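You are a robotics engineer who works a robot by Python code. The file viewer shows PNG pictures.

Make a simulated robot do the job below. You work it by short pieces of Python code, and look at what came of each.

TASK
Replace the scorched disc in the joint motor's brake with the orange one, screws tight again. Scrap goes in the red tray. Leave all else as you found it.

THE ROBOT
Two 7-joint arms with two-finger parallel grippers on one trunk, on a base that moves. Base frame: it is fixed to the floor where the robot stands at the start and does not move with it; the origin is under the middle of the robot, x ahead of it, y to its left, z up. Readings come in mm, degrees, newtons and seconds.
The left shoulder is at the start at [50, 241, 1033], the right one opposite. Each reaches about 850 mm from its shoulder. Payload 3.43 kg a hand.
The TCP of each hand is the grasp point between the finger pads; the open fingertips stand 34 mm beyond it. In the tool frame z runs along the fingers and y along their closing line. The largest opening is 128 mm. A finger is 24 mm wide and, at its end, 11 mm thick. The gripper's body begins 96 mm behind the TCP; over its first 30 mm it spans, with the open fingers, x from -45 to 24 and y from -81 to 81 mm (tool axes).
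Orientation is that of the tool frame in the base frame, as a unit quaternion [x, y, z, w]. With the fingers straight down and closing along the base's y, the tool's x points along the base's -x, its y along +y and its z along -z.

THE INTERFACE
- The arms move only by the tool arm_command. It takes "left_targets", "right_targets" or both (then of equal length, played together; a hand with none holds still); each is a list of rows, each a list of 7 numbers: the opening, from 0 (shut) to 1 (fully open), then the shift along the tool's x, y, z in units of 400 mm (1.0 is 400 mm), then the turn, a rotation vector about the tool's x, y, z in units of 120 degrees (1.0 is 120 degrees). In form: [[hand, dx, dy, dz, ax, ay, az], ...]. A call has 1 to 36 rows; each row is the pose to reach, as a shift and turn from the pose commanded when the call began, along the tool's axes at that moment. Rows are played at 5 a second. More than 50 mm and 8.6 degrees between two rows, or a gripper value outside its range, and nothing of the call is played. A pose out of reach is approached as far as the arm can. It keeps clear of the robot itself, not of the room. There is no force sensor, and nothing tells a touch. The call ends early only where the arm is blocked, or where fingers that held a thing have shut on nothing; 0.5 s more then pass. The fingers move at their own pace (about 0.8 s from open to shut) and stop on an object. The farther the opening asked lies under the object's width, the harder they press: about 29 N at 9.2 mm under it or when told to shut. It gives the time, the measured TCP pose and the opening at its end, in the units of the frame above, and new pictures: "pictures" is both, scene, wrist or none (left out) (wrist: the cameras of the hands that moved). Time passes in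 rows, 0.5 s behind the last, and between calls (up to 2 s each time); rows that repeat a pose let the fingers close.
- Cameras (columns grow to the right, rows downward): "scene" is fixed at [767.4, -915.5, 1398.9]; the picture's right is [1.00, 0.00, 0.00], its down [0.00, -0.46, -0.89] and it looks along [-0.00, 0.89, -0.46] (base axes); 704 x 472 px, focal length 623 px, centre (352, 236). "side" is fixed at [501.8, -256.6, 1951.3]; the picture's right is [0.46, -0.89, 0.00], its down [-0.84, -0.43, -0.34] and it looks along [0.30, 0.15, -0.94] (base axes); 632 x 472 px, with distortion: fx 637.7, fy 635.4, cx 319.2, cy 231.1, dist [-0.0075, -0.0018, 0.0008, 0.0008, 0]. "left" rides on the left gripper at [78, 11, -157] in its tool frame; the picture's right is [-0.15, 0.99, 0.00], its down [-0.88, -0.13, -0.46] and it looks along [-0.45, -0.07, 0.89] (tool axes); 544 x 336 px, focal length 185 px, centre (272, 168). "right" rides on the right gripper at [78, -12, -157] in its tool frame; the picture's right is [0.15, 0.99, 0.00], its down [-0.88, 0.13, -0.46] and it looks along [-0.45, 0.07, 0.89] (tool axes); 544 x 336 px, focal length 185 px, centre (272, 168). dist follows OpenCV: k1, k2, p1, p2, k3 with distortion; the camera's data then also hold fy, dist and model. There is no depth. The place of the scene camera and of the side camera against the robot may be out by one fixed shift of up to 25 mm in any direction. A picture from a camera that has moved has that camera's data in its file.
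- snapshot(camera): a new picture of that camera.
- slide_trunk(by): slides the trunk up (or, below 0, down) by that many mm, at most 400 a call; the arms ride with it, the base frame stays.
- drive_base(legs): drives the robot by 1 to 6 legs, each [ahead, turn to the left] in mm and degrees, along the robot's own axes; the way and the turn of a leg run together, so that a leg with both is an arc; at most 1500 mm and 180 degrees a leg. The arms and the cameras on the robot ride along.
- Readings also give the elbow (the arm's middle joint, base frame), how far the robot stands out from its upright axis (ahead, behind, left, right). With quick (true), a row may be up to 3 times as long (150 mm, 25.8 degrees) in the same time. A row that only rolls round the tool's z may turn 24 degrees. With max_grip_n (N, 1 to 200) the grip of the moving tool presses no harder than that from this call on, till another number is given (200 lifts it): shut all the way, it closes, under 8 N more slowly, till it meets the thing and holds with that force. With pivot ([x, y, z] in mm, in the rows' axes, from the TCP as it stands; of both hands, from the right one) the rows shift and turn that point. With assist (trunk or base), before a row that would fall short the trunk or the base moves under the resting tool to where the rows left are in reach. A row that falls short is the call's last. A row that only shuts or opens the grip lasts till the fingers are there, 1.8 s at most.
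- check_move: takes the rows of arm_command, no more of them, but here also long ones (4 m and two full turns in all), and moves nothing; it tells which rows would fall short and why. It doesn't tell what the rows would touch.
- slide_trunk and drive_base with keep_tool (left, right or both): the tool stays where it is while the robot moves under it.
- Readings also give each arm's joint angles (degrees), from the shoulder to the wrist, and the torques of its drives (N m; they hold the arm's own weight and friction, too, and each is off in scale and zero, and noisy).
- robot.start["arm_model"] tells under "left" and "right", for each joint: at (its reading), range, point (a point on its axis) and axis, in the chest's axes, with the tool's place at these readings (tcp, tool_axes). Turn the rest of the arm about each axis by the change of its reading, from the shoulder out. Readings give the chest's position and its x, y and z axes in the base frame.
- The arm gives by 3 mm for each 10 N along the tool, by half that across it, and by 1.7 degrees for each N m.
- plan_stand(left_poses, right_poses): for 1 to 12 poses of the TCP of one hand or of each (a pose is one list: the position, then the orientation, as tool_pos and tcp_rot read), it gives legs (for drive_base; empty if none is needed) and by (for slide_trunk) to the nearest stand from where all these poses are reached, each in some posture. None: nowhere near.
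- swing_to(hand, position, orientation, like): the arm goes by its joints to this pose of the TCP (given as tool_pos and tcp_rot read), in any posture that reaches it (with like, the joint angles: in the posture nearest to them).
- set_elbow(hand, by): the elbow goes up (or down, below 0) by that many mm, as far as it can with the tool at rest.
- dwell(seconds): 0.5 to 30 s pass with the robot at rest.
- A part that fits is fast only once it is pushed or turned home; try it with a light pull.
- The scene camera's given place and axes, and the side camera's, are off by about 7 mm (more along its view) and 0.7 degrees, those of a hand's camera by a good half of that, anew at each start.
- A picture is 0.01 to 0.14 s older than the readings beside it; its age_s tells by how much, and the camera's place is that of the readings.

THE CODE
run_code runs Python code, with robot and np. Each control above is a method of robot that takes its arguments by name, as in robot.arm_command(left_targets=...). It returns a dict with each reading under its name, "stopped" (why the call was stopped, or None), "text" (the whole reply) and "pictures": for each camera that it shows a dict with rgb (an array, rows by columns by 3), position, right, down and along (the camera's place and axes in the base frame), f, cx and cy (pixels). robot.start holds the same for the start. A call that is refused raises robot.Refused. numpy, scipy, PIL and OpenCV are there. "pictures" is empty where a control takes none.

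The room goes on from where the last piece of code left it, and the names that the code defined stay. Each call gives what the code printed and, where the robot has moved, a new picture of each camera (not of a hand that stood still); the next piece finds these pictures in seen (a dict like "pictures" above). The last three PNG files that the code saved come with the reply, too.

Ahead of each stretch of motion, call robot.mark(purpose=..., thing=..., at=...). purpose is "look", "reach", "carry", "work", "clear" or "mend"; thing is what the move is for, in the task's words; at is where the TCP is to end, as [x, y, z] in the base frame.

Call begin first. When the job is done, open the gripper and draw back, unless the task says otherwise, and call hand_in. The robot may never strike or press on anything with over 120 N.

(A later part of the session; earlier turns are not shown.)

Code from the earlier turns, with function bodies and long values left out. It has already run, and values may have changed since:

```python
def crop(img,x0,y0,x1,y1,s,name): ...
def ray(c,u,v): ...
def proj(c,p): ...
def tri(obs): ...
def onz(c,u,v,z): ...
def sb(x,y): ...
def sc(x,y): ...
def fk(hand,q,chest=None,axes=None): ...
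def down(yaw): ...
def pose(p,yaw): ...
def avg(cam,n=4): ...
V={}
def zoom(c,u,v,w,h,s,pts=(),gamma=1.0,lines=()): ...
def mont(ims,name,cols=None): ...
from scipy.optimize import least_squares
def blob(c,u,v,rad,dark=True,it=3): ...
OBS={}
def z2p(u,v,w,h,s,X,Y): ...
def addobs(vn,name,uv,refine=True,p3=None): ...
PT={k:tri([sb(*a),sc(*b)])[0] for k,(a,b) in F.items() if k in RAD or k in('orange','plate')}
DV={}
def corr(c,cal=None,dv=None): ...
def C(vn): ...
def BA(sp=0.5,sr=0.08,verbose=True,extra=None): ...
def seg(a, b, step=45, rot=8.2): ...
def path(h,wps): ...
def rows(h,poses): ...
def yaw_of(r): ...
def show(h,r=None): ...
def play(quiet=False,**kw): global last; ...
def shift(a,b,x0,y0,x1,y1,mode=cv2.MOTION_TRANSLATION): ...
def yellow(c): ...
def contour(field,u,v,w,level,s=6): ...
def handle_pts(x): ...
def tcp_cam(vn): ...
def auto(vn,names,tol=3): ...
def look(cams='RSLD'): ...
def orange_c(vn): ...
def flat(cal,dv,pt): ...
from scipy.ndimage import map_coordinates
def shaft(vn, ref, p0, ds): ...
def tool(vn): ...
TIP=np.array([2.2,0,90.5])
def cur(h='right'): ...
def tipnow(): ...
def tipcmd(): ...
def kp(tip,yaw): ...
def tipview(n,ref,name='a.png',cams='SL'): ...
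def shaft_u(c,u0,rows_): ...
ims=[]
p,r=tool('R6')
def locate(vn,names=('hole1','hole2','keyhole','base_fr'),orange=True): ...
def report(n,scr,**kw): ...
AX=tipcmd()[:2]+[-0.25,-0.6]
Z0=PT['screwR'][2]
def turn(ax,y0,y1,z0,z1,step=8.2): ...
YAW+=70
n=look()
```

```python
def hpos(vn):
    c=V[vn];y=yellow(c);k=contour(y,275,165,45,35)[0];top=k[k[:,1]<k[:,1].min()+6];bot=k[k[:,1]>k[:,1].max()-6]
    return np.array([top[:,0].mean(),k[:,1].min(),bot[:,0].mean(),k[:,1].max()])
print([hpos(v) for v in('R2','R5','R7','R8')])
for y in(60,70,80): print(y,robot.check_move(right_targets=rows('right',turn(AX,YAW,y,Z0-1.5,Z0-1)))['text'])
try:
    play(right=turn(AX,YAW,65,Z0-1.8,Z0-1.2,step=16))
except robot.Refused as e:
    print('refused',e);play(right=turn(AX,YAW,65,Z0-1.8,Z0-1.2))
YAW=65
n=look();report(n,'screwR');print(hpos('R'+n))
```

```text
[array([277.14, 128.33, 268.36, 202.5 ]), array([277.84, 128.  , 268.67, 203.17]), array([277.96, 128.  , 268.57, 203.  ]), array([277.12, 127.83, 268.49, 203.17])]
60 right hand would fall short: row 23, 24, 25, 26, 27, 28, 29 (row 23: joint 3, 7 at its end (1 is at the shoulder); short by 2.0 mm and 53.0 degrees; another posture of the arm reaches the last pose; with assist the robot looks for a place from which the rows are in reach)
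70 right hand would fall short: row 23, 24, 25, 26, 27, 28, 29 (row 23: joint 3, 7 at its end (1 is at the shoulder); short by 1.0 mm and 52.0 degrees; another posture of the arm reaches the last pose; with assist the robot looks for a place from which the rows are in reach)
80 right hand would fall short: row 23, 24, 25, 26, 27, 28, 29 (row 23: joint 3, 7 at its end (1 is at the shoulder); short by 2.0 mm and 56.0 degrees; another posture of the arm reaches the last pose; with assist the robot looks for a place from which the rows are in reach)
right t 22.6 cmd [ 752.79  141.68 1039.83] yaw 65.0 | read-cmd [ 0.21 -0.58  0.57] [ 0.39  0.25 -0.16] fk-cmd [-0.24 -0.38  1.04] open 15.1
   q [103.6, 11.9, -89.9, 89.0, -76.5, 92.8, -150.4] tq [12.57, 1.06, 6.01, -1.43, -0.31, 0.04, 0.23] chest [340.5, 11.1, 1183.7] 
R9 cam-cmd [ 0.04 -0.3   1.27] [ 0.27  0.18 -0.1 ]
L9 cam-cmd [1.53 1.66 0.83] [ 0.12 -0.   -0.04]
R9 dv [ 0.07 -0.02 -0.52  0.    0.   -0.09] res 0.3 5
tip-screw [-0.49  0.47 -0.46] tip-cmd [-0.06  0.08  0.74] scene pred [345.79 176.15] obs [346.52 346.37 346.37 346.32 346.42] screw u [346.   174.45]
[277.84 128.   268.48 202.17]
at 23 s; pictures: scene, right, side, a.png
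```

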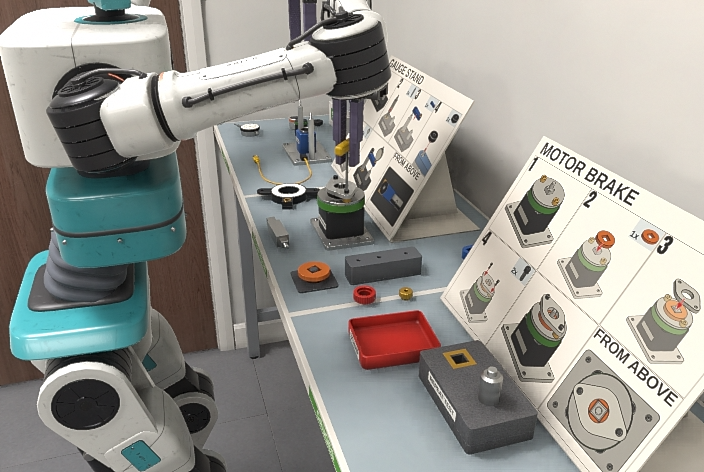

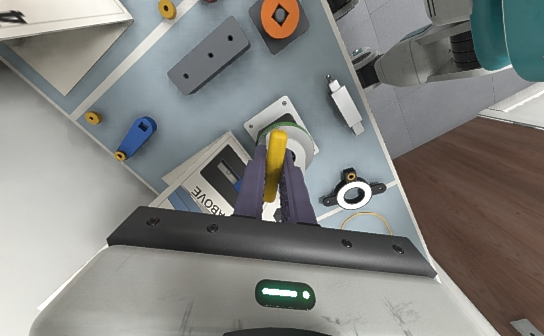

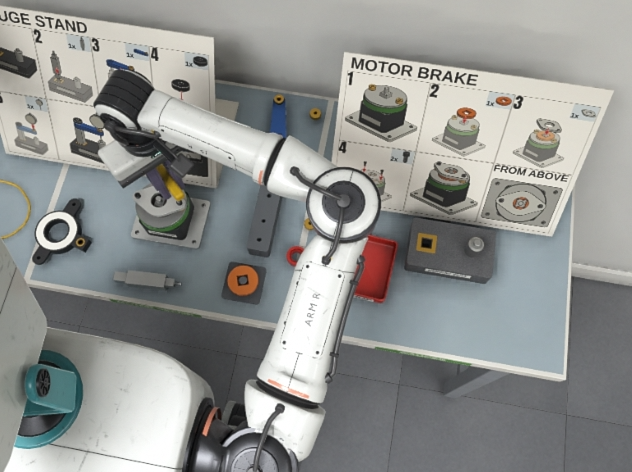

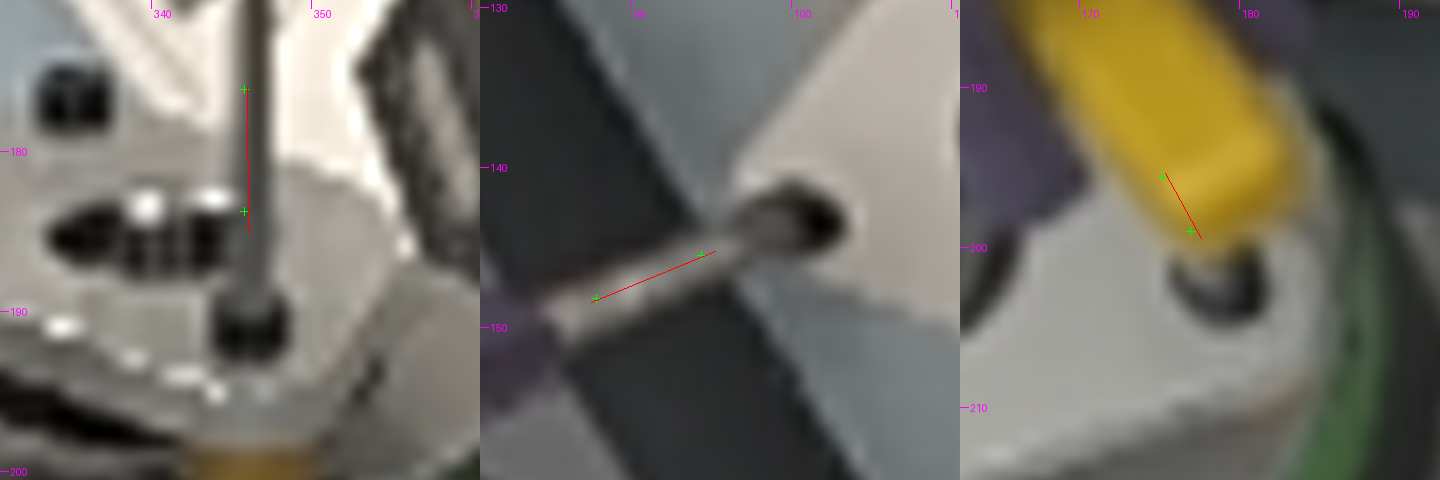

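```python
ps=[kp([*AX,Z0+3],YAW),kp([*AX,Z0+8],YAW)]+turn(AX,65,-235,Z0+9,Z0+9,step=23.5)+[kp([*AX,Z0+5.5],-235)]
play(right=ps);YAW=-235
n=look();report(n,'screwR');print(hpos('R'+n))
def headprof(vns,scr):
    u,v=proj(C('S0'),PT[scr]);u=int(round(u));v=int(round(v))
    for vn in vns:
        g=V[vn]['f32'].mean(2);print(vn,'sides',g[v-7:v+5][:,[u-2,u+2]].mean(1).round().astype(int),'mid',g[v-2:v+5,u].round().astype(int))
    mont([zoom(V[vn],u,v-2,18,22,18) for vn in vns],'b.png')
headprof(['S5','S7','S8','S9','S'+n],'screwR')
```

```text
right t 26.2 cmd [ 750.59  141.48 1046.53] yaw 125.0 | read-cmd [ 0.71 -1.08 -0.73] [0.31 0.1  0.23] fk-cmd [ 0.28 -0.4   0.13] open 15.1
   q [133.9, 1.9, -126.9, 89.2, -40.2, 65.9, 132.7] tq [10.58, 2.4, 4.36, -3.99, -0.08, -0.14, 0.17] chest [340.5, 11.1, 1183.5] 
R10 cam-cmd [ 0.26 -0.6   0.56] [ 0.18 -0.09  0.23]
L10 cam-cmd [1.59 1.61 0.81] [ 0.14  0.01 -0.04]
R10 dv [ 0.1  -0.03 -0.66  0.01 -0.02  0.04] res 0.135 5
tip-screw [0.14 0.07 5.39] tip-cmd [ 0.57 -0.31 -0.11] scene pred [346.04 173.23] obs [346.89 346.97 346.92 346.92 346.89] screw u [346.   174.45]
[277.83 128.   268.22 203.83]
S5 sides [ 89  88 107 107 150 148  64  48  48  67 147 172] mid [101  22  37  33  36 128 177]
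S7 sides [113  91  94 101 138 144  62  45  45  65 143 173] mid [ 85  23  38  35  38 125 125]
S8 sides [109  79  87 102 139 122  60  44  44  68 139 167] mid [ 74  70  48  23  31 124 180]
S9 sides [109  80  88 103 141  97  56  43  49 104 132 171] mid [ 86  82  33  30  70 130 129]
S10 sides [ 89  72  74  87 130  94  55  44  50 104 134 168] mid [ 41  54  37  30  69 130 127]
at 26 s; pictures: scene, right, side, a.png, b.png
```

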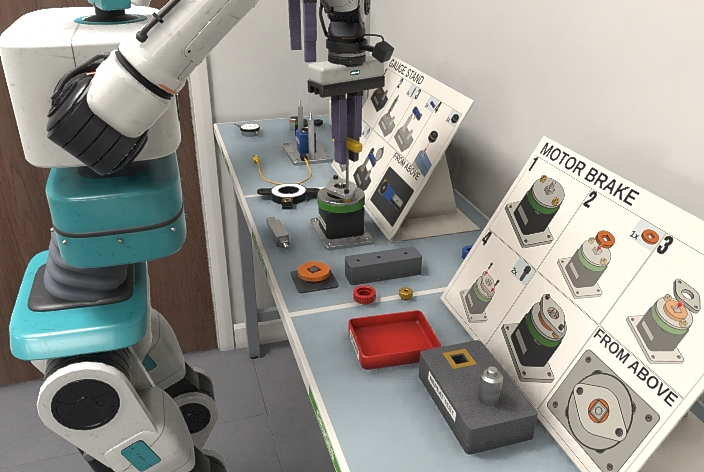

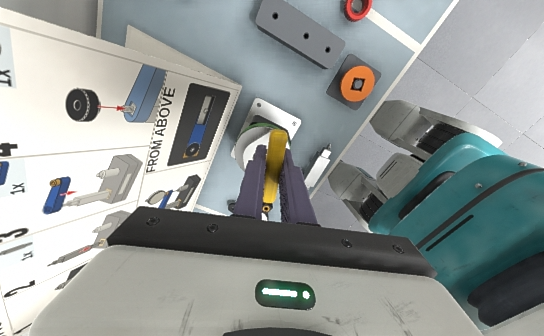

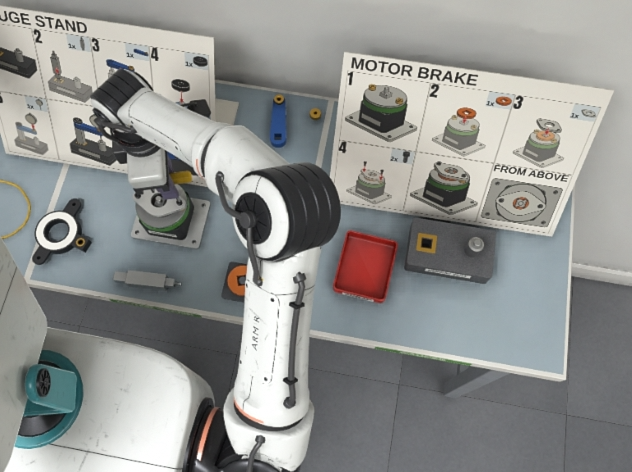

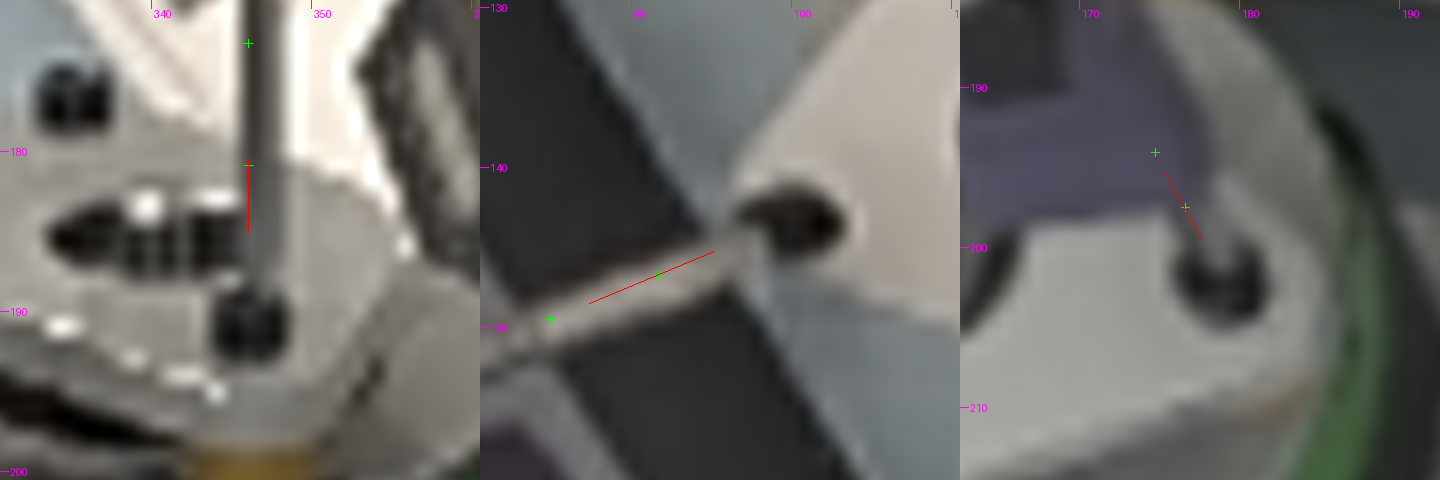

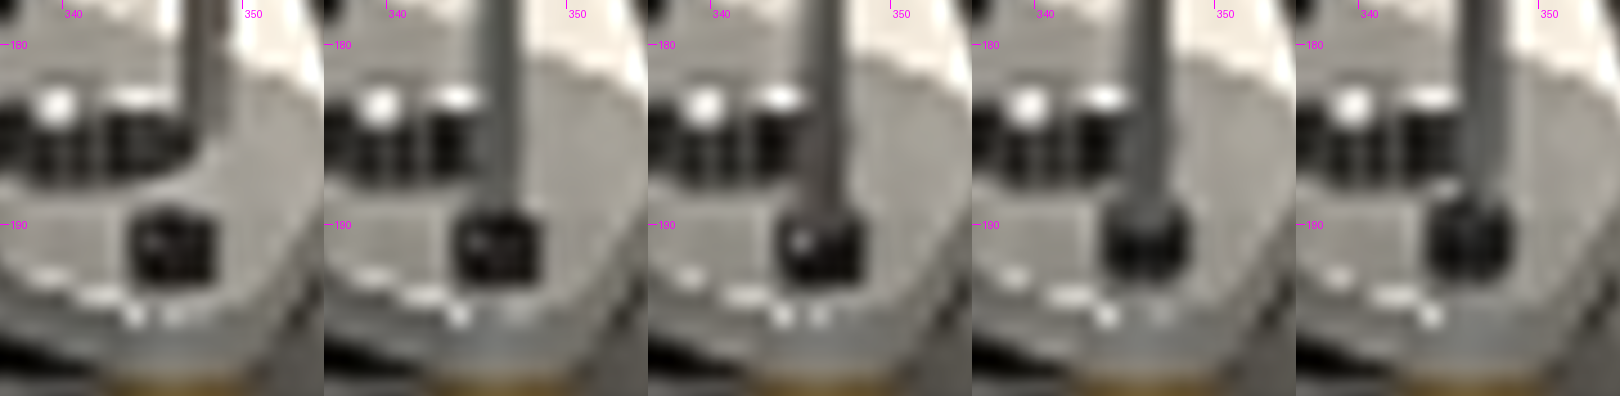

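```python
def stroke(ax,h0,h1,y0=-235,y1=65,off=(0,0),depth=1.8):
    a=np.array(ax)+off;sg=np.sign(y1-y0)
    ps=[kp([*a,Z0+h0+3.8],y0),kp([*a,Z0+h0+1],y0),kp([*a,Z0+h0-1],y0+sg*4),kp([*(a+ax)/2,Z0+h0-depth],y0+sg*14)]
    return ps+turn(ax,y0+sg*14,y1,Z0+h0-depth,Z0+h1-depth,step=19.5)
def rewind(ax,h,y1=65,y0=-235,off=(0,0)):
    a=np.array(ax)+off
    return [kp([*ax,Z0+h+2],y1),kp([*ax,Z0+h+7],y1)]+turn(a,y1,y0,Z0+h+8,Z0+h+8,step=23.5)+[kp([*a,Z0+h+4.8],y0)]
OFF=np.array([-1.0,0.1])
play(right=stroke(AX,0.9,1.8,off=OFF));YAW=65
n=look();report(n,'screwR');n1=n
play(right=rewind(AX,1.8,off=OFF));YAW=-235
n=look();report(n,'screwR');print(hpos('R'+n))
headprof(['S5','S10','S'+n1,'S'+n],'screwR')
```

```text
right t 30.5 cmd [ 752.79  141.68 1041.03] yaw 65.0 | read-cmd [-0.49 -0.38  2.17] [ 0.17  0.38 -0.16] fk-cmd [-0.68  0.31  2.62] open 15.1
   q [104.1, 11.7, -90.1, 88.5, -75.8, 92.8, -150.7] tq [12.32, 0.4, 5.07, -1.5, -0.7, 0.34, 0.17] chest [340.1, 11.0, 1183.6] 
R11 cam-cmd [ 0.54 -0.39  2.42] [ 0.22  0.38 -0.22]
L11 cam-cmd [1.08 1.59 0.96] [ 0.13 -0.02 -0.03]
R11 dv [ 0.22  0.22 -0.6   0.01 -0.    0.02] res 0.21 5
tip-screw [-0.29  0.61  1.83] tip-cmd [0.14 0.22 1.83] scene pred [345.96 174.95] obs [346.49 346.56 346.46 346.36 346.39] screw u [346.   174.45]
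right t 34.2 cmd [ 749.59  141.58 1047.63] yaw 125.0 | read-cmd [ 0.61 -1.28 -0.53] [0.   0.   0.13] fk-cmd [-0.36  0.24  0.54] open 15.1
   q [134.6, 1.3, -127.5, 89.0, -38.9, 65.8, 132.1] tq [10.59, 2.82, 4.15, -4.51, 0.05, -0.09, 0.26] chest [340.4, 11.1, 1183.3] 
R12 cam-cmd [-0.56 -1.23  0.59] [ 0.02 -0.01  0.12]
L12 cam-cmd [1.39 1.67 0.71] [ 0.12  0.01 -0.03]
R12 dv [ 0.74  0.45 -0.1   0.04 -0.07  0.06] res 0.12 5
tip-screw [-1.   -0.14  7.06] tip-cmd [ 0.43 -0.63  0.46] scene pred [345.43 172.41] obs [346.03 346.05 346.1  346.03 346.03] screw u [346.   174.45]
[277.83 128.   265.49 209.83]
S5 sides [ 89  88 107 107 150 148  64  48  48  67 147 172] mid [101  22  37  33  36 128 177]
S10 sides [ 89  72  74  87 130  94  55  44  50 104 134 168] mid [ 41  54  37  30  69 130 127]
S11 sides [109  81  88 103 129  75  54  48  57 119 131 171] mid [ 93  45  23  25  53 130 129]
S12 sides [117  80  88 108 137  78  56  49  57 118 131 169] mid [ 29  28  26  20  51 130 178]
at 34 s; pictures: scene, side, a.png, b.png
```

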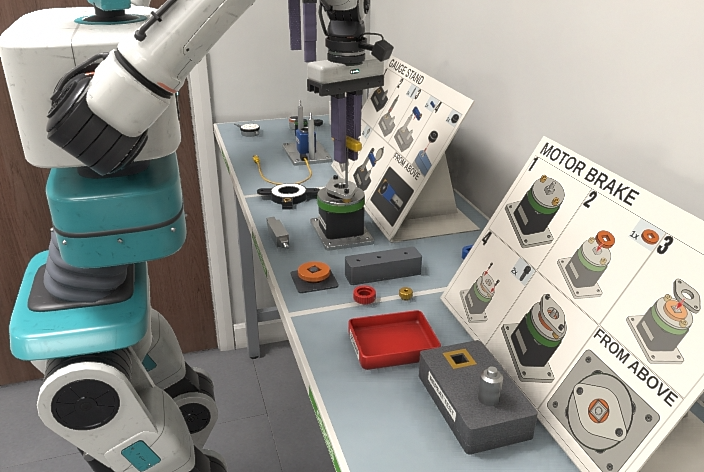

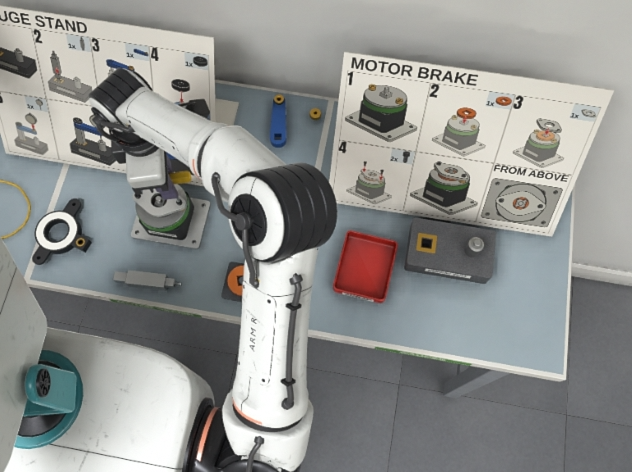

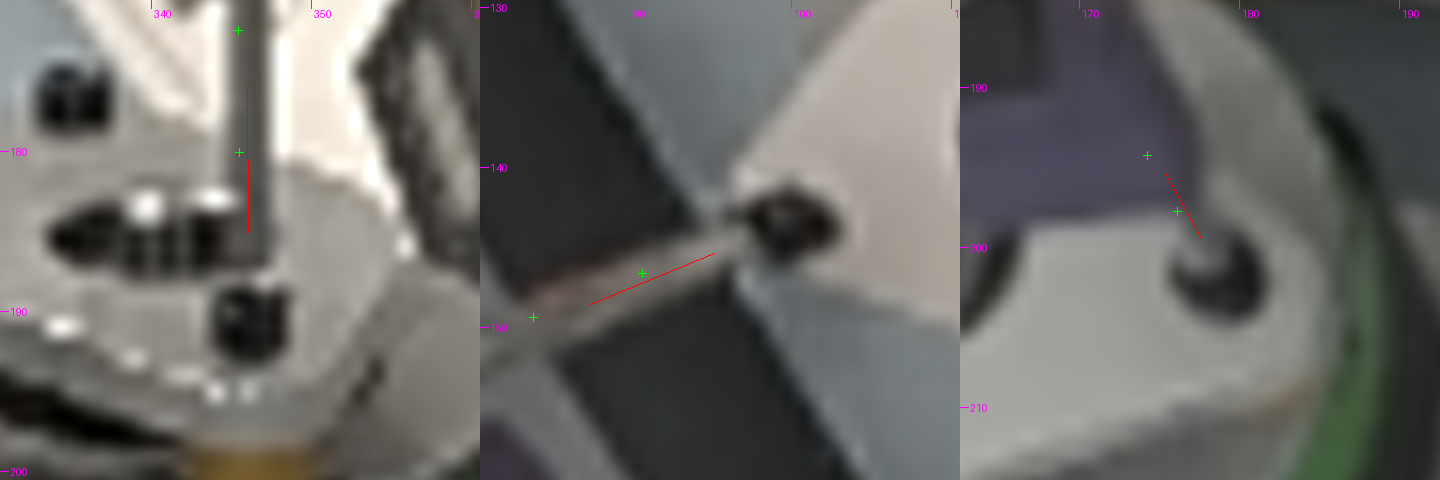

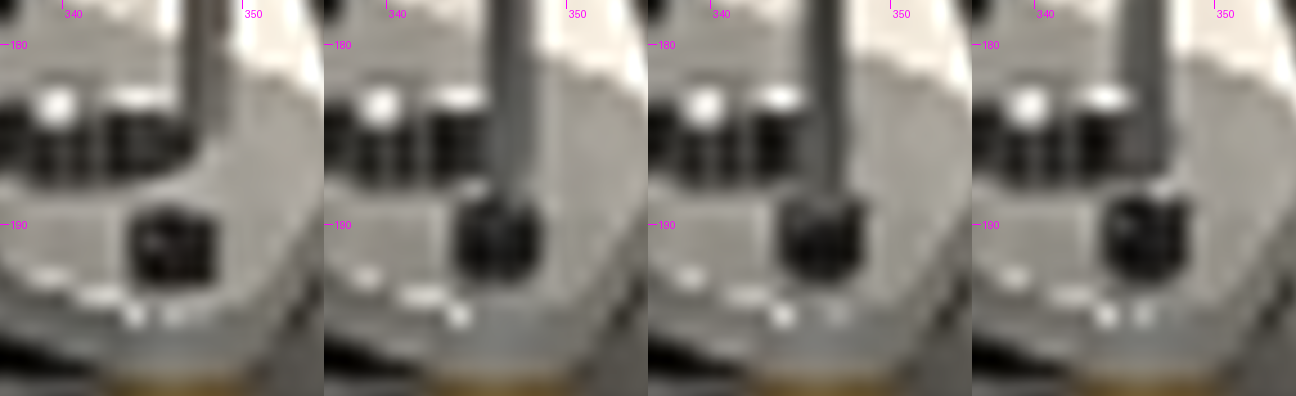

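```python
def enter(ax,h0,y0,off=(0,0),depth=2.2):
    a=np.array(ax)+off
    return [kp([*a,Z0+h0+3.5],y0),kp([*a,Z0+h0+0.5],y0),kp([*(a+ax)/2,Z0+h0-depth],y0)]
play(right=enter(AX,1.6,-240,off=OFF*0.7));YAW=-240
n=look();report(n,'screwR')
play(right=turn(AX,-240,65,Z0+1.6-2.2,Z0+2.45-2.2,step=19.5));YAW=65
n=look();report(n,'screwR')
headprof(['S5','S10','S12','S'+n],'screwR')
```

```text
right t 35.0 cmd [ 750.41  141.62 1040.43] yaw 120.0 | read-cmd [-0.21 -1.02  3.87] [ 0.21  0.14 -0.  ] fk-cmd [0.27 0.41 2.76] open 15.1
   q [134.7, 0.7, -128.7, 89.0, -38.0, 64.7, 136.5] tq [8.43, 1.61, 2.52, -3.71, -0.22, -0.24, 0.2] chest [340.4, 11.1, 1183.0] 
R13 cam-cmd [-0.61 -1.2   3.61] [0.15 0.21 0.04]
L13 cam-cmd [1.15 0.92 1.54] [ 0.11 -0.09 -0.04]
R13 dv [ 0.74  0.49 -0.12  0.07 -0.1  -0.03] res 0.075 5
tip-screw [-0.5   0.29  2.87] tip-cmd [ 0.29 -0.13  3.47] scene pred [345.76 174.48] obs [346.49 346.39 346.36 346.36 346.31] screw u [346.   174.45]
right t 38.7 cmd [ 752.79  141.68 1041.28] yaw 65.0 | read-cmd [ 1.11 -0.48 -0.28] [0.11 0.47 0.09] fk-cmd [0.49 0.48 0.36] open 15.1
   q [104.9, 11.7, -91.4, 88.4, -74.9, 91.8, -151.3] tq [12.63, 1.36, 6.5, -1.75, -0.7, -0.16, 0.19] chest [340.7, 11.4, 1183.2] 
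R14 cam-cmd [ 1.23 -1.53  2.67] [0.03 0.49 0.02]
L14 cam-cmd [1.51 1.09 1.31] [ 0.1  -0.07 -0.05]
R14 dv [ 0.15  1.21 -2.12  0.11  0.02  0.07] res 0.22499999999999998 5
tip-screw [-0.    0.59  0.94] tip-cmd [0.43 0.21 0.69] scene pred [346.16 175.39] obs [346.46 346.48 346.51 346.18 346.18] screw u [346.   174.45]
S5 sides [ 89  88 107 107 150 148  64  48  48  67 147 172] mid [101  22  37  33  36 128 177]
S10 sides [ 89  72  74  87 130  94  55  44  50 104 134 168] mid [ 41  54  37  30  69 130 127]
S12 sides [117  80  88 108 137  78  56  49  57 118 131 169] mid [ 29  28  26  20  51 130 178]
S14 sides [109  79  87 102  96  67  48  48  73 122 132 173] mid [ 80  48  30  27  49 133 131]
at 39 s; pictures: scene, right, side, a.png, b.png
```

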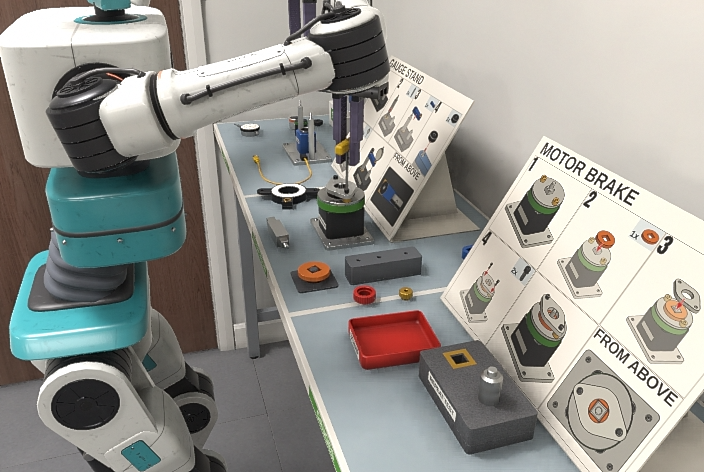

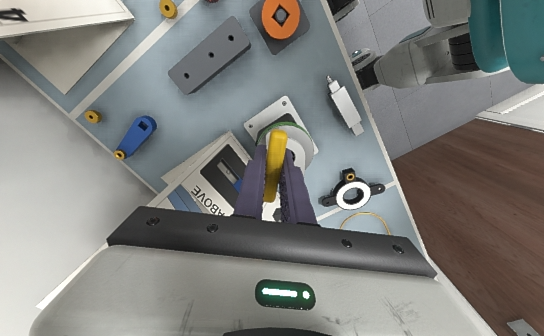

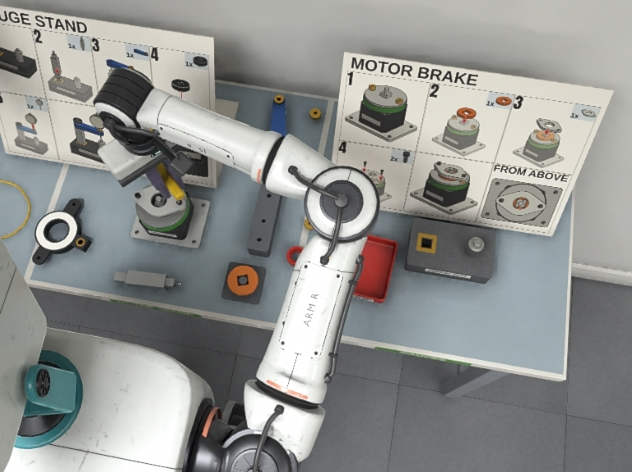

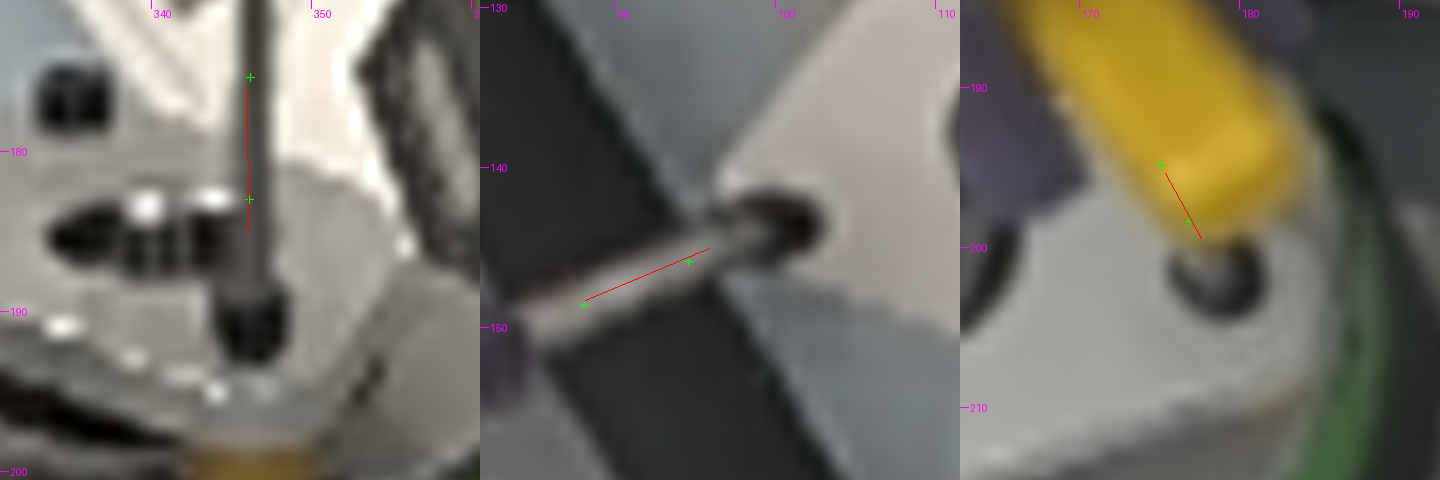

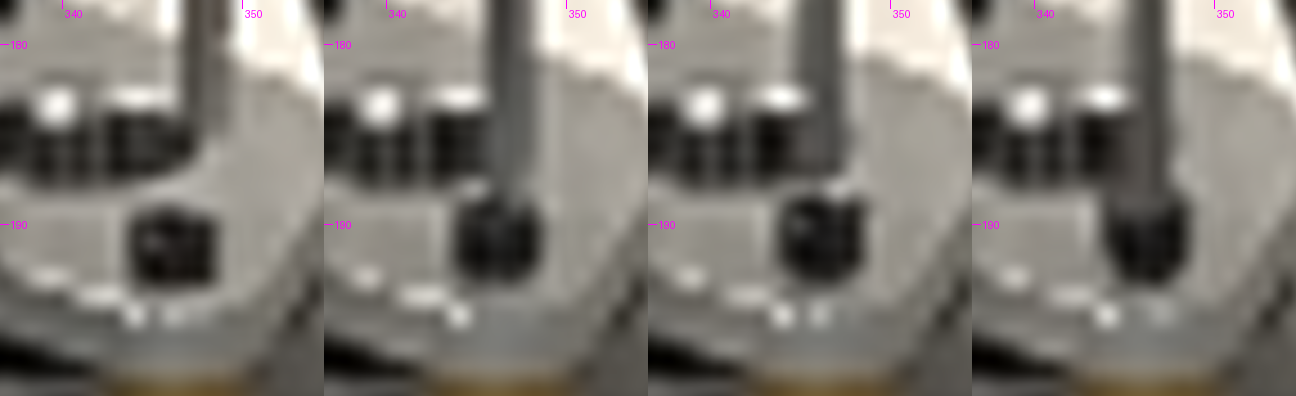

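```python
def stroke(ax,h0,h1,y0=-241,y1=65,off=(0,0),depth=2.2):
    sg=np.sign(y1-y0)
    ps=enter(ax,h0,y0,off,depth)+[kp([*ax,Z0+h0-depth],y0+sg*a) for a in(4,9,17)]
    return ps+turn(ax,y0+sg*17,y1,Z0+h0-depth,Z0+h1-depth,step=21)
def headprof(vns,scr):
    u,v=proj(C('S0'),PT[scr]);u=int(round(u));v=int(round(v))
    for vn in vns:
        g=V[vn]['f32'].mean(2);print(vn,'L',g[v-8:v+4,u-2].round().astype(int),'R',g[v-8:v+4,u+2].round().astype(int))
    mont([zoom(V[vn],u,v-2,18,22,18) for vn in vns],'b.png')
OFF=np.array([-0.8,0.1])
play(right=rewind(AX,2.45,y0=-241,off=OFF));YAW=-241
n=look();report(n,'screwR');n1=n
play(right=stroke(AX,2.45,3.3,off=OFF));YAW=65
n=look();report(n,'screwR')
headprof(['S7','S12','S'+n1,'S'+n],'screwR')
```

```text
right t 42.3 cmd [ 749.99  141.71 1048.28] yaw 119.0 | read-cmd [ 0.31 -0.31  1.02] [ 0.14 -0.22 -0.18] fk-cmd [ 0.7  -0.21  0.53] open 15.1
   q [136.1, 0.3, -129.3, 89.0, -36.6, 64.7, 136.9] tq [10.94, 3.01, 3.88, -4.43, -0.07, -0.11, 0.17] chest [341.0, 10.7, 1182.7] 
R15 cam-cmd [0.08 0.2  0.72] [ 0.12 -0.16 -0.22]
L15 cam-cmd [0.85 1.31 1.16] [ 0.14 -0.02  0.04]
R15 dv [ 0.37 -0.21  0.09 -0.02 -0.03  0.06] res 0.195 5
tip-screw [-0.5   0.51  8.01] tip-cmd [0.73 0.02 0.76] scene pred [345.67 171.79] obs [346.2  345.32 346.35 346.37 346.37] screw u [346.   174.45]
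right t 47.0 cmd [ 752.79  141.68 1042.13] yaw 65.0 | read-cmd [0.21 0.62 0.57] [ 0.04  0.16 -0.07] fk-cmd [-0.22 -0.2  -0.27] open 15.1
   q [105.0, 11.5, -91.2, 88.6, -75.2, 92.2, -150.8] tq [12.78, 0.34, 5.89, -1.79, -0.15, 0.35, 0.2] chest [340.9, 10.8, 1182.3] 
R16 cam-cmd [-0.55 -0.29  1.09] [-0.09  0.15 -0.05]
L16 cam-cmd [0.8  1.48 1.18] [ 0.13 -0.03  0.04]
R16 dv [ 0.75  0.24 -0.52  0.05 -0.05  0.08] res 0.255 5
tip-screw [-0.35  0.45  1.77] tip-cmd [0.09 0.07 0.67] scene pred [345.85 174.98] obs [346.62 346.3  346.25 346.3  346.02] screw u [346.   174.45]
S7 L [252  77  37  39  48 119 130  68  54  53  79 137] R [154 149 144 149 155 157 158  56  36  36  51 150]
S12 L [253  76  32  34  49 116  96  72  60  70 122 128] R [169 158 129 142 167 157  59  39  38  44 113 135]
S15 L [254  76  33  36  45  73  74  65  63  99 128 128] R [154 140 126 139 170 111  51  37  37  46 117 135]
S16 L [253  75  33  35  44  54  74  72  74 125 132 130] R [154 143 126 139 157  85  36  27  39  83 107 137]
at 47 s; pictures: scene, side, a.png, b.png
```

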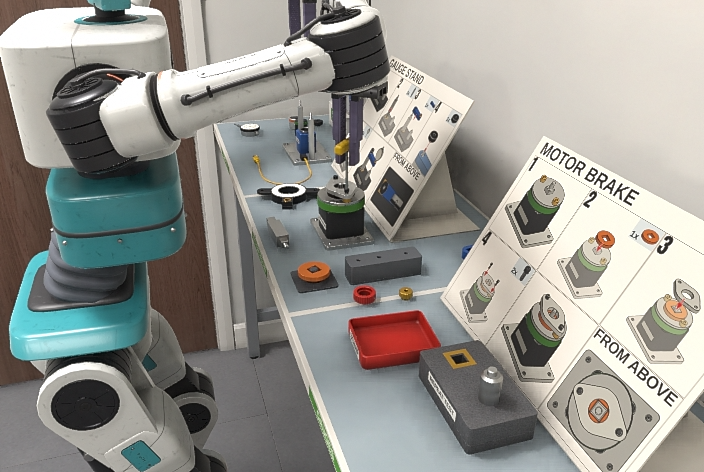

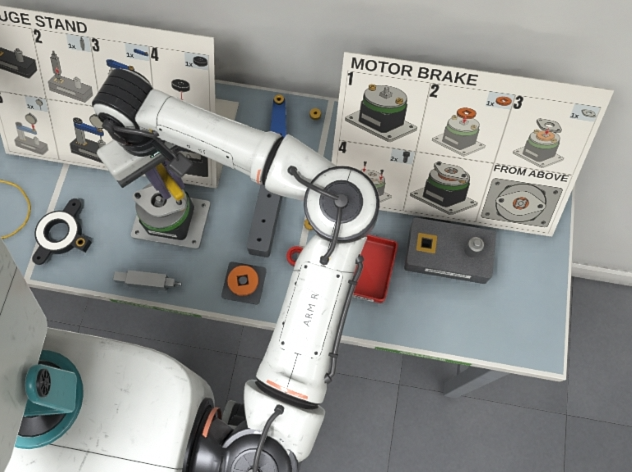

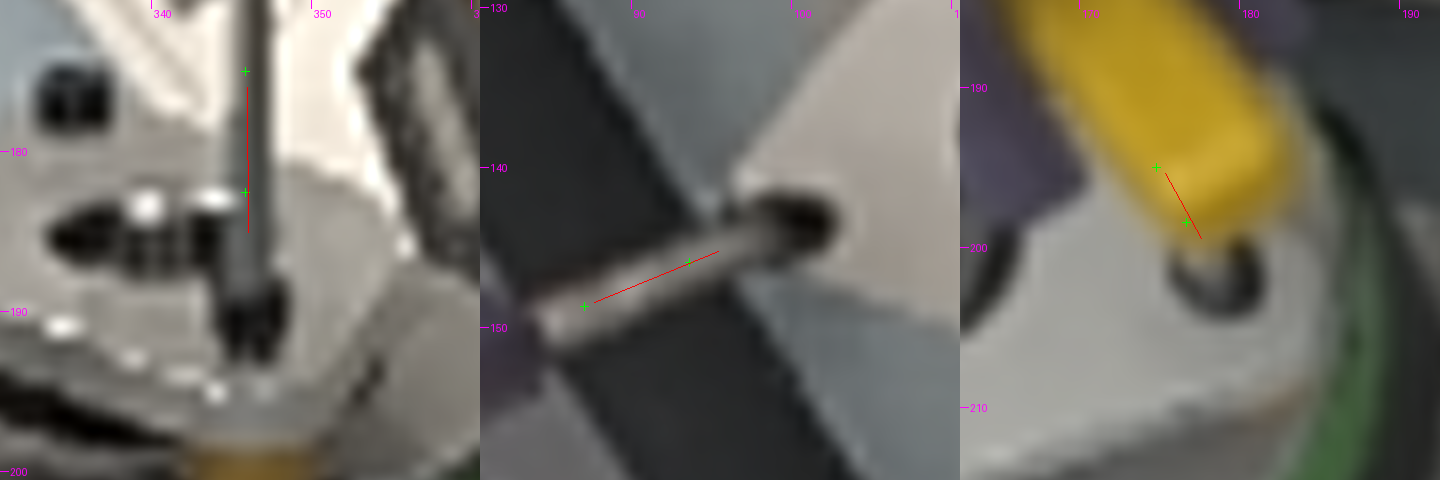

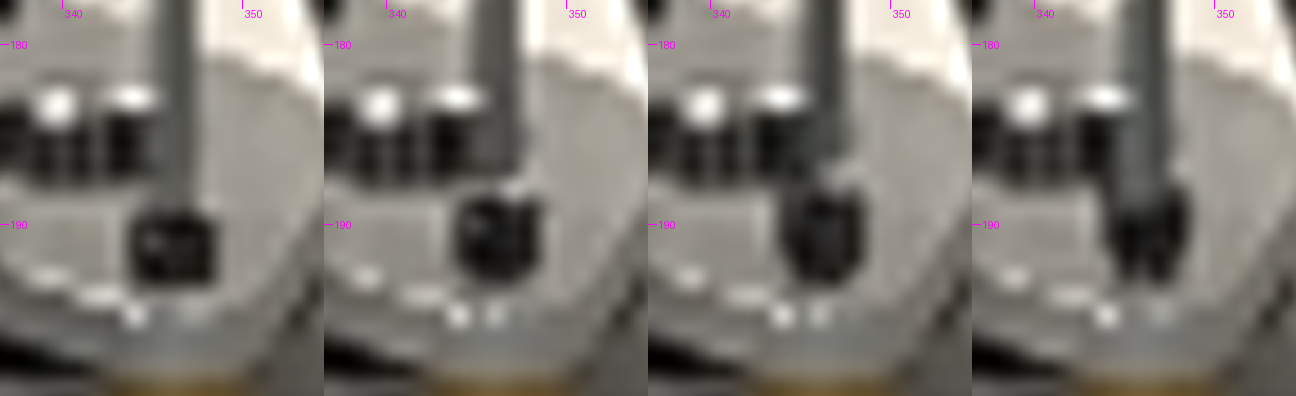

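```python
play(right=rewind(AX,3.3,y0=-241,off=OFF),quiet=True);YAW=-241
n=look('S');n1=n
play(right=stroke(AX,3.3,4.15,off=OFF));YAW=65
n=look();report(n,'screwR')
headprof(['S14','S15','S16','S'+n1,'S'+n],'screwR')
```

```text
right t 55.2 cmd [ 752.79  141.68 1042.98] yaw 65.0 | read-cmd [-0.19  0.12 -0.18] [-0.06  0.1   0.19] fk-cmd [0.75 0.93 0.07] open 15.1
   q [105.3, 11.4, -91.4, 88.3, -74.9, 92.2, -151.1] tq [12.49, 0.71, 6.18, -2.55, -0.89, 0.15, 0.16] chest [341.1, 11.8, 1182.1] 
R18 cam-cmd [0.3  0.36 1.81] [-0.14  0.31  0.18]
L18 cam-cmd [1.14 1.74 0.99] [ 0.13 -0.12 -0.01]
R18 dv [ 0.4  -0.28 -0.98  0.01 -0.04 -0.05] res 0.255 5
tip-screw [0.02 0.27 2.82] tip-cmd [ 0.45 -0.11  0.87] scene pred [346.1  174.47] obs [346.65 346.22 346.17 346.17 346.12] screw u [346.   174.45]
S14 L [254  76  32  34  46  76  77  64  64 101 130 132] R [154 141 125 140 159 116  56  32  32  45 113 132]
S15 L [254  76  33  36  45  73  74  65  63  99 128 128] R [154 140 126 139 170 111  51  37  37  46 117 135]
S16 L [253  75  33  35  44  54  74  72  74 125 132 130] R [154 143 126 139 157  85  36  27  39  83 107 137]
S17 L [242  73  38  39  46  57  79  73  74 126 133 133] R [154 143 129 140 179  87  35  29  38  82 107 138]
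S18 L [254  76  32  36  54  60  74  73  85 143 129 131] R [156 142 127 142 135  61  30  28  44 115 119 138]
at 55 s; pictures: scene, side, a.png, b.png
```

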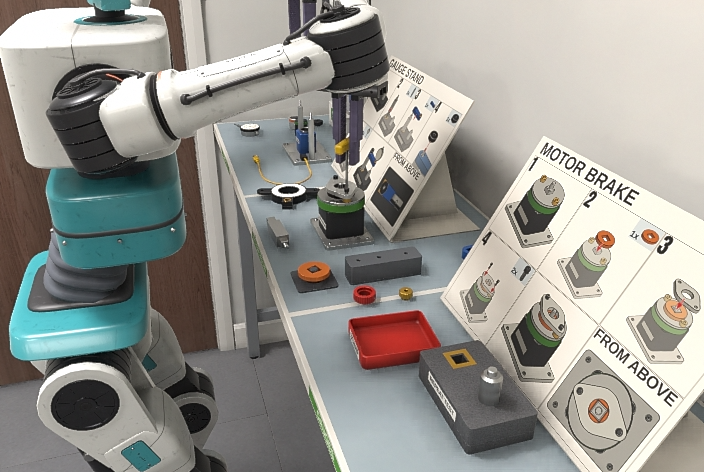

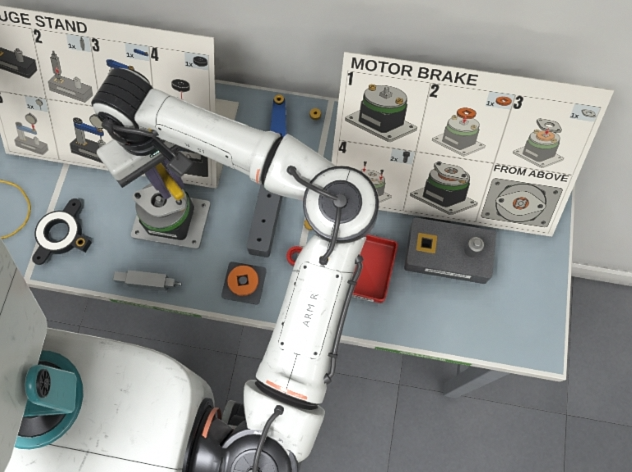

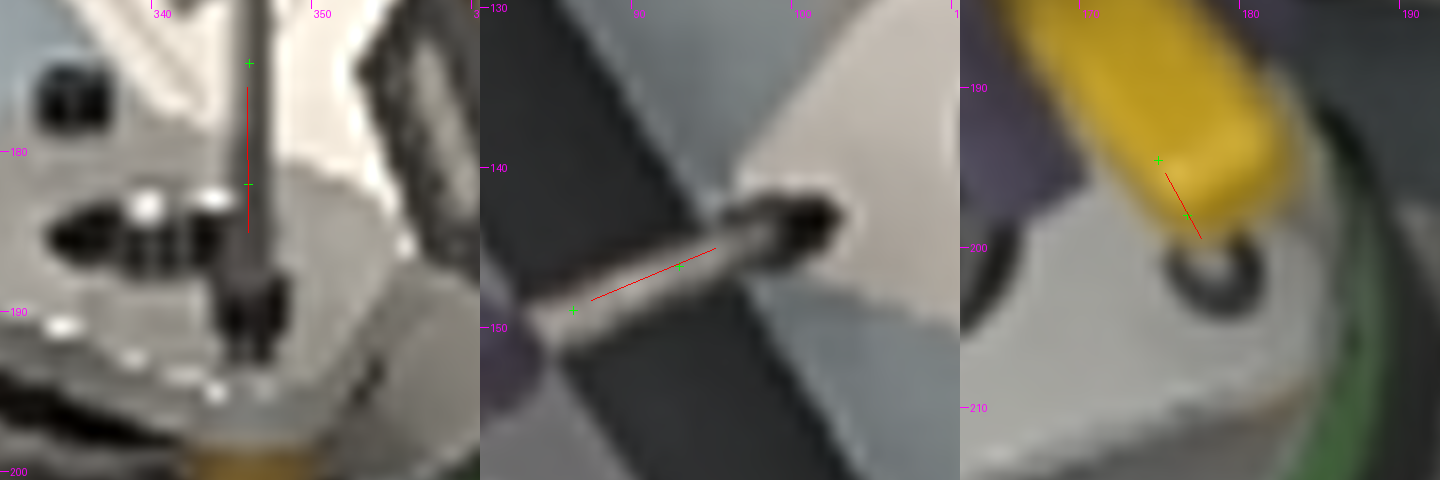

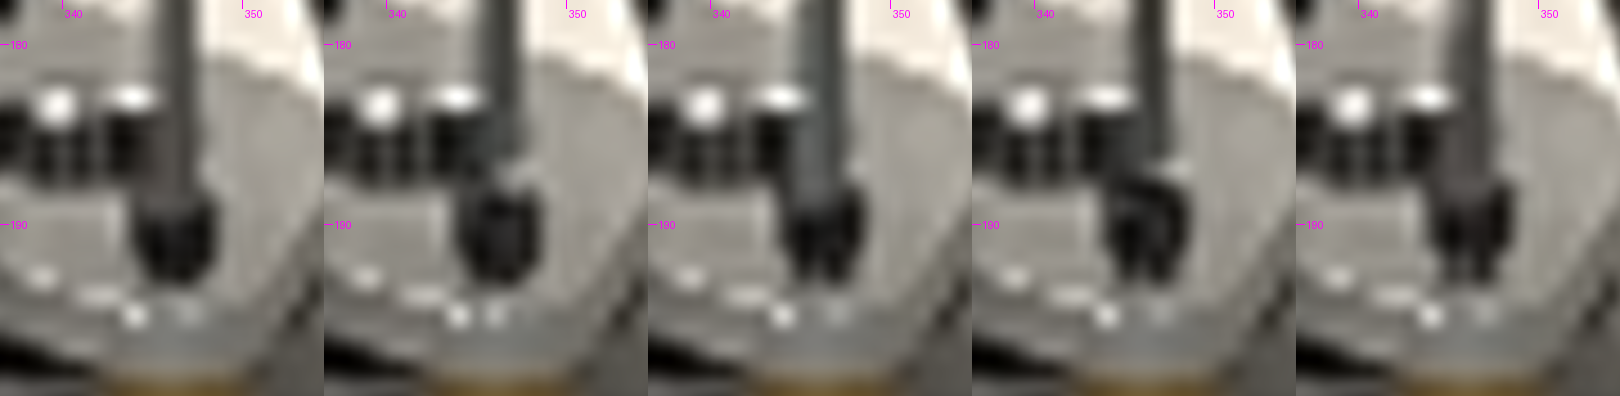

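```python
play(right=rewind(AX,4.1,y0=-241,off=OFF));YAW=-241
n=look();report(n,'screwR')
headprof(['S15','S17','S18','S'+n],'screwR')
```

```text
right t 58.9 cmd [ 749.99  141.71 1049.93] yaw 119.0 | read-cmd [ 1.91 -0.71  0.87] [ 0.14 -0.22 -0.18] fk-cmd [ 2.01  0.29 -0.3 ] open 15.1
   q [137.3, -0.6, -130.8, 88.8, -34.5, 64.2, 135.4] tq [10.47, 2.84, 3.73, -4.77, -0.08, -0.09, 0.18] chest [341.6, 11.8, 1182.0] 
R19 cam-cmd [ 1.02 -0.59  1.01] [ 0.14 -0.25 -0.3 ]
L19 cam-cmd [2.15 0.17 1.08] [ 0.04 -0.05 -0.02]
R19 dv [ 0.36 -0.13 -0.35 -0.03 -0.03  0.1 ] res 0.165 5
tip-screw [ 0.56 -0.21  9.51] tip-cmd [ 1.79 -0.7   0.61] scene pred [346.21 171.17] obs [346.94 346.91 346.96 346.94 346.94] screw u [346.   174.45]
S15 L [254  76  33  36  45  73  74  65  63  99 128 128] R [154 140 126 139 170 111  51  37  37  46 117 135]
S17 L [242  73  38  39  46  57  79  73  74 126 133 133] R [154 143 129 140 179  87  35  29  38  82 107 138]
S18 L [254  76  32  36  54  60  74  73  85 143 129 131] R [156 142 127 142 135  61  30  28  44 115 119 138]
S19 L [242  71  37  40  55  62  77  73  85 144 130 131] R [106 110 118 132 137  54  30  29  52 115 122 141]
at 59 s; pictures: scene, right, side, a.png, b.png
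```

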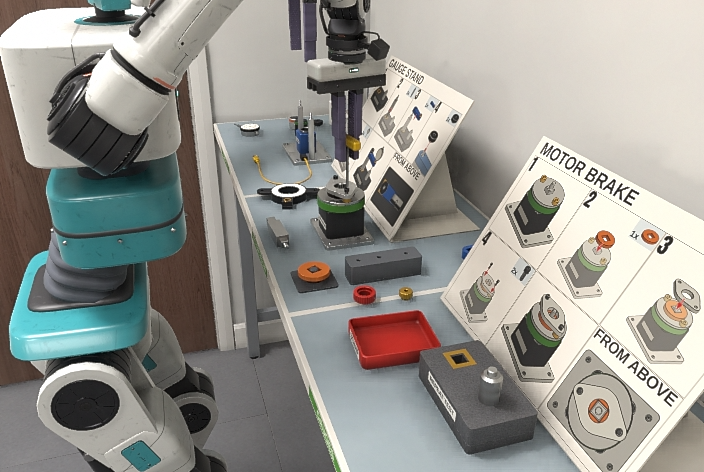

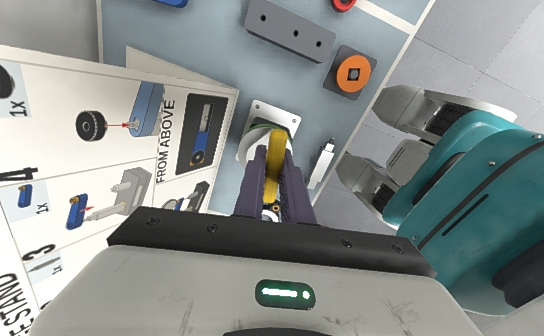

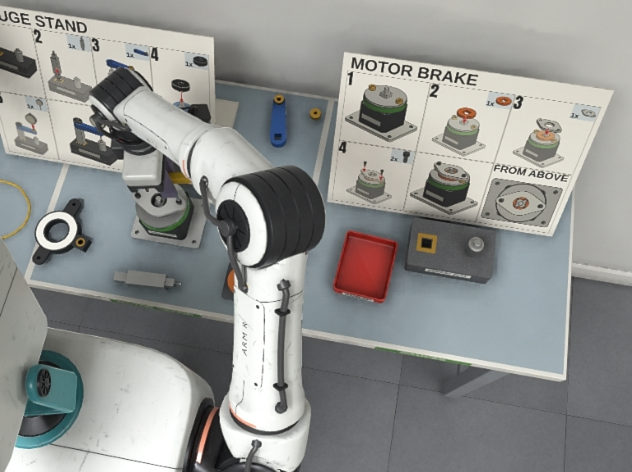

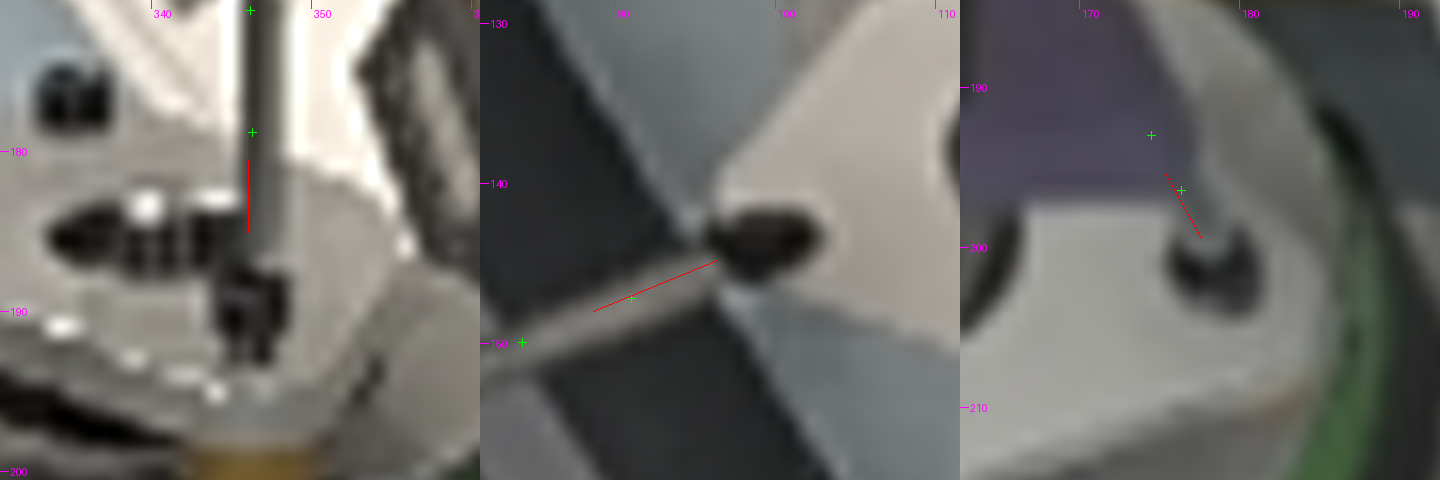

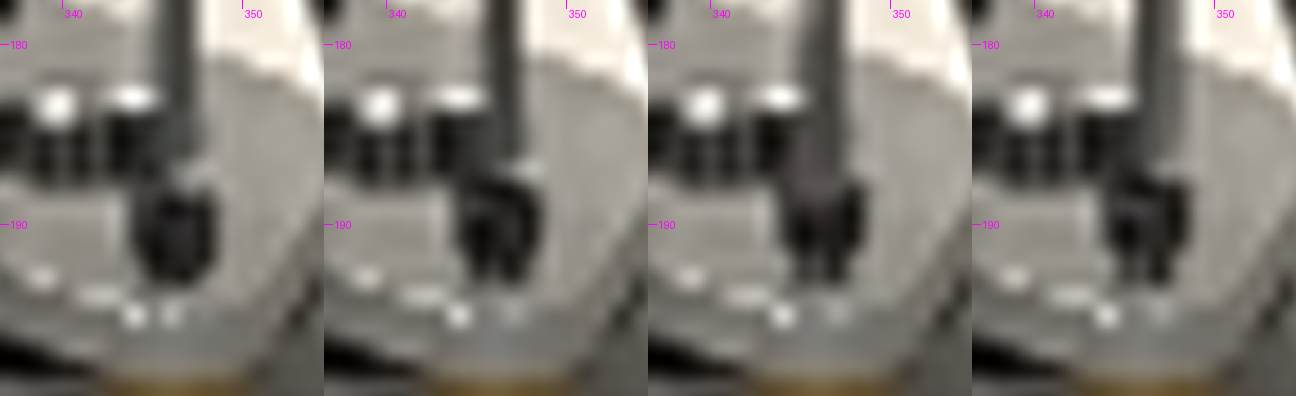

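```python
play(right=stroke(AX+[-0.4,0],4.05,4.8,off=OFF+[-0.6,0.4]));YAW=65
AX=AX+[-0.4,0]
n=look();report(n,'screwR')
headprof(['S14','S16','S18','S19','S'+n],'screwR')
```

```text
right t 63.4 cmd [ 752.39  141.68 1043.63] yaw 65.0 | read-cmd [ 1.31 -0.98  0.47] [0.23 0.28 0.09] fk-cmd [1.3  0.37 0.41] open 15.1
   q [105.8, 11.7, -91.9, 88.6, -74.4, 91.5, -151.3] tq [11.58, -0.13, 5.5, -1.76, -0.13, 0.19, 0.25] chest [341.2, 11.6, 1182.5] 
R20 cam-cmd [-0.28 -0.88 -0.05] [0.22 0.29 0.07]
L20 cam-cmd [ 1.74 -0.08  1.32] [ 0.02 -0.08 -0.01]
R20 dv [ 1.36  0.31  0.44  0.03 -0.12  0.11] res 0.165 5
tip-screw [0.19 0.32 3.07] tip-cmd [ 1.03 -0.07  0.47] scene pred [346.16 174.37] obs [346.48 346.48 346.36 346.36 346.31] screw u [346.   174.45]
S14 L [254  76  32  34  46  76  77  64  64 101 130 132] R [154 141 125 140 159 116  56  32  32  45 113 132]
S16 L [253  75  33  35  44  54  74  72  74 125 132 130] R [154 143 126 139 157  85  36  27  39  83 107 137]
S18 L [254  76  32  36  54  60  74  73  85 143 129 131] R [156 142 127 142 135  61  30  28  44 115 119 138]
S19 L [242  71  37  40  55  62  77  73  85 144 130 131] R [106 110 118 132 137  54  30  29  52 115 122 141]
S20 L [253  76  32  36  90  78  76  79 137 151 135 141] R [155 141 129 144 102  46  29  37 101 114 111 139]
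at 63 s; pictures: scene, right, side, a.png, b.png
```

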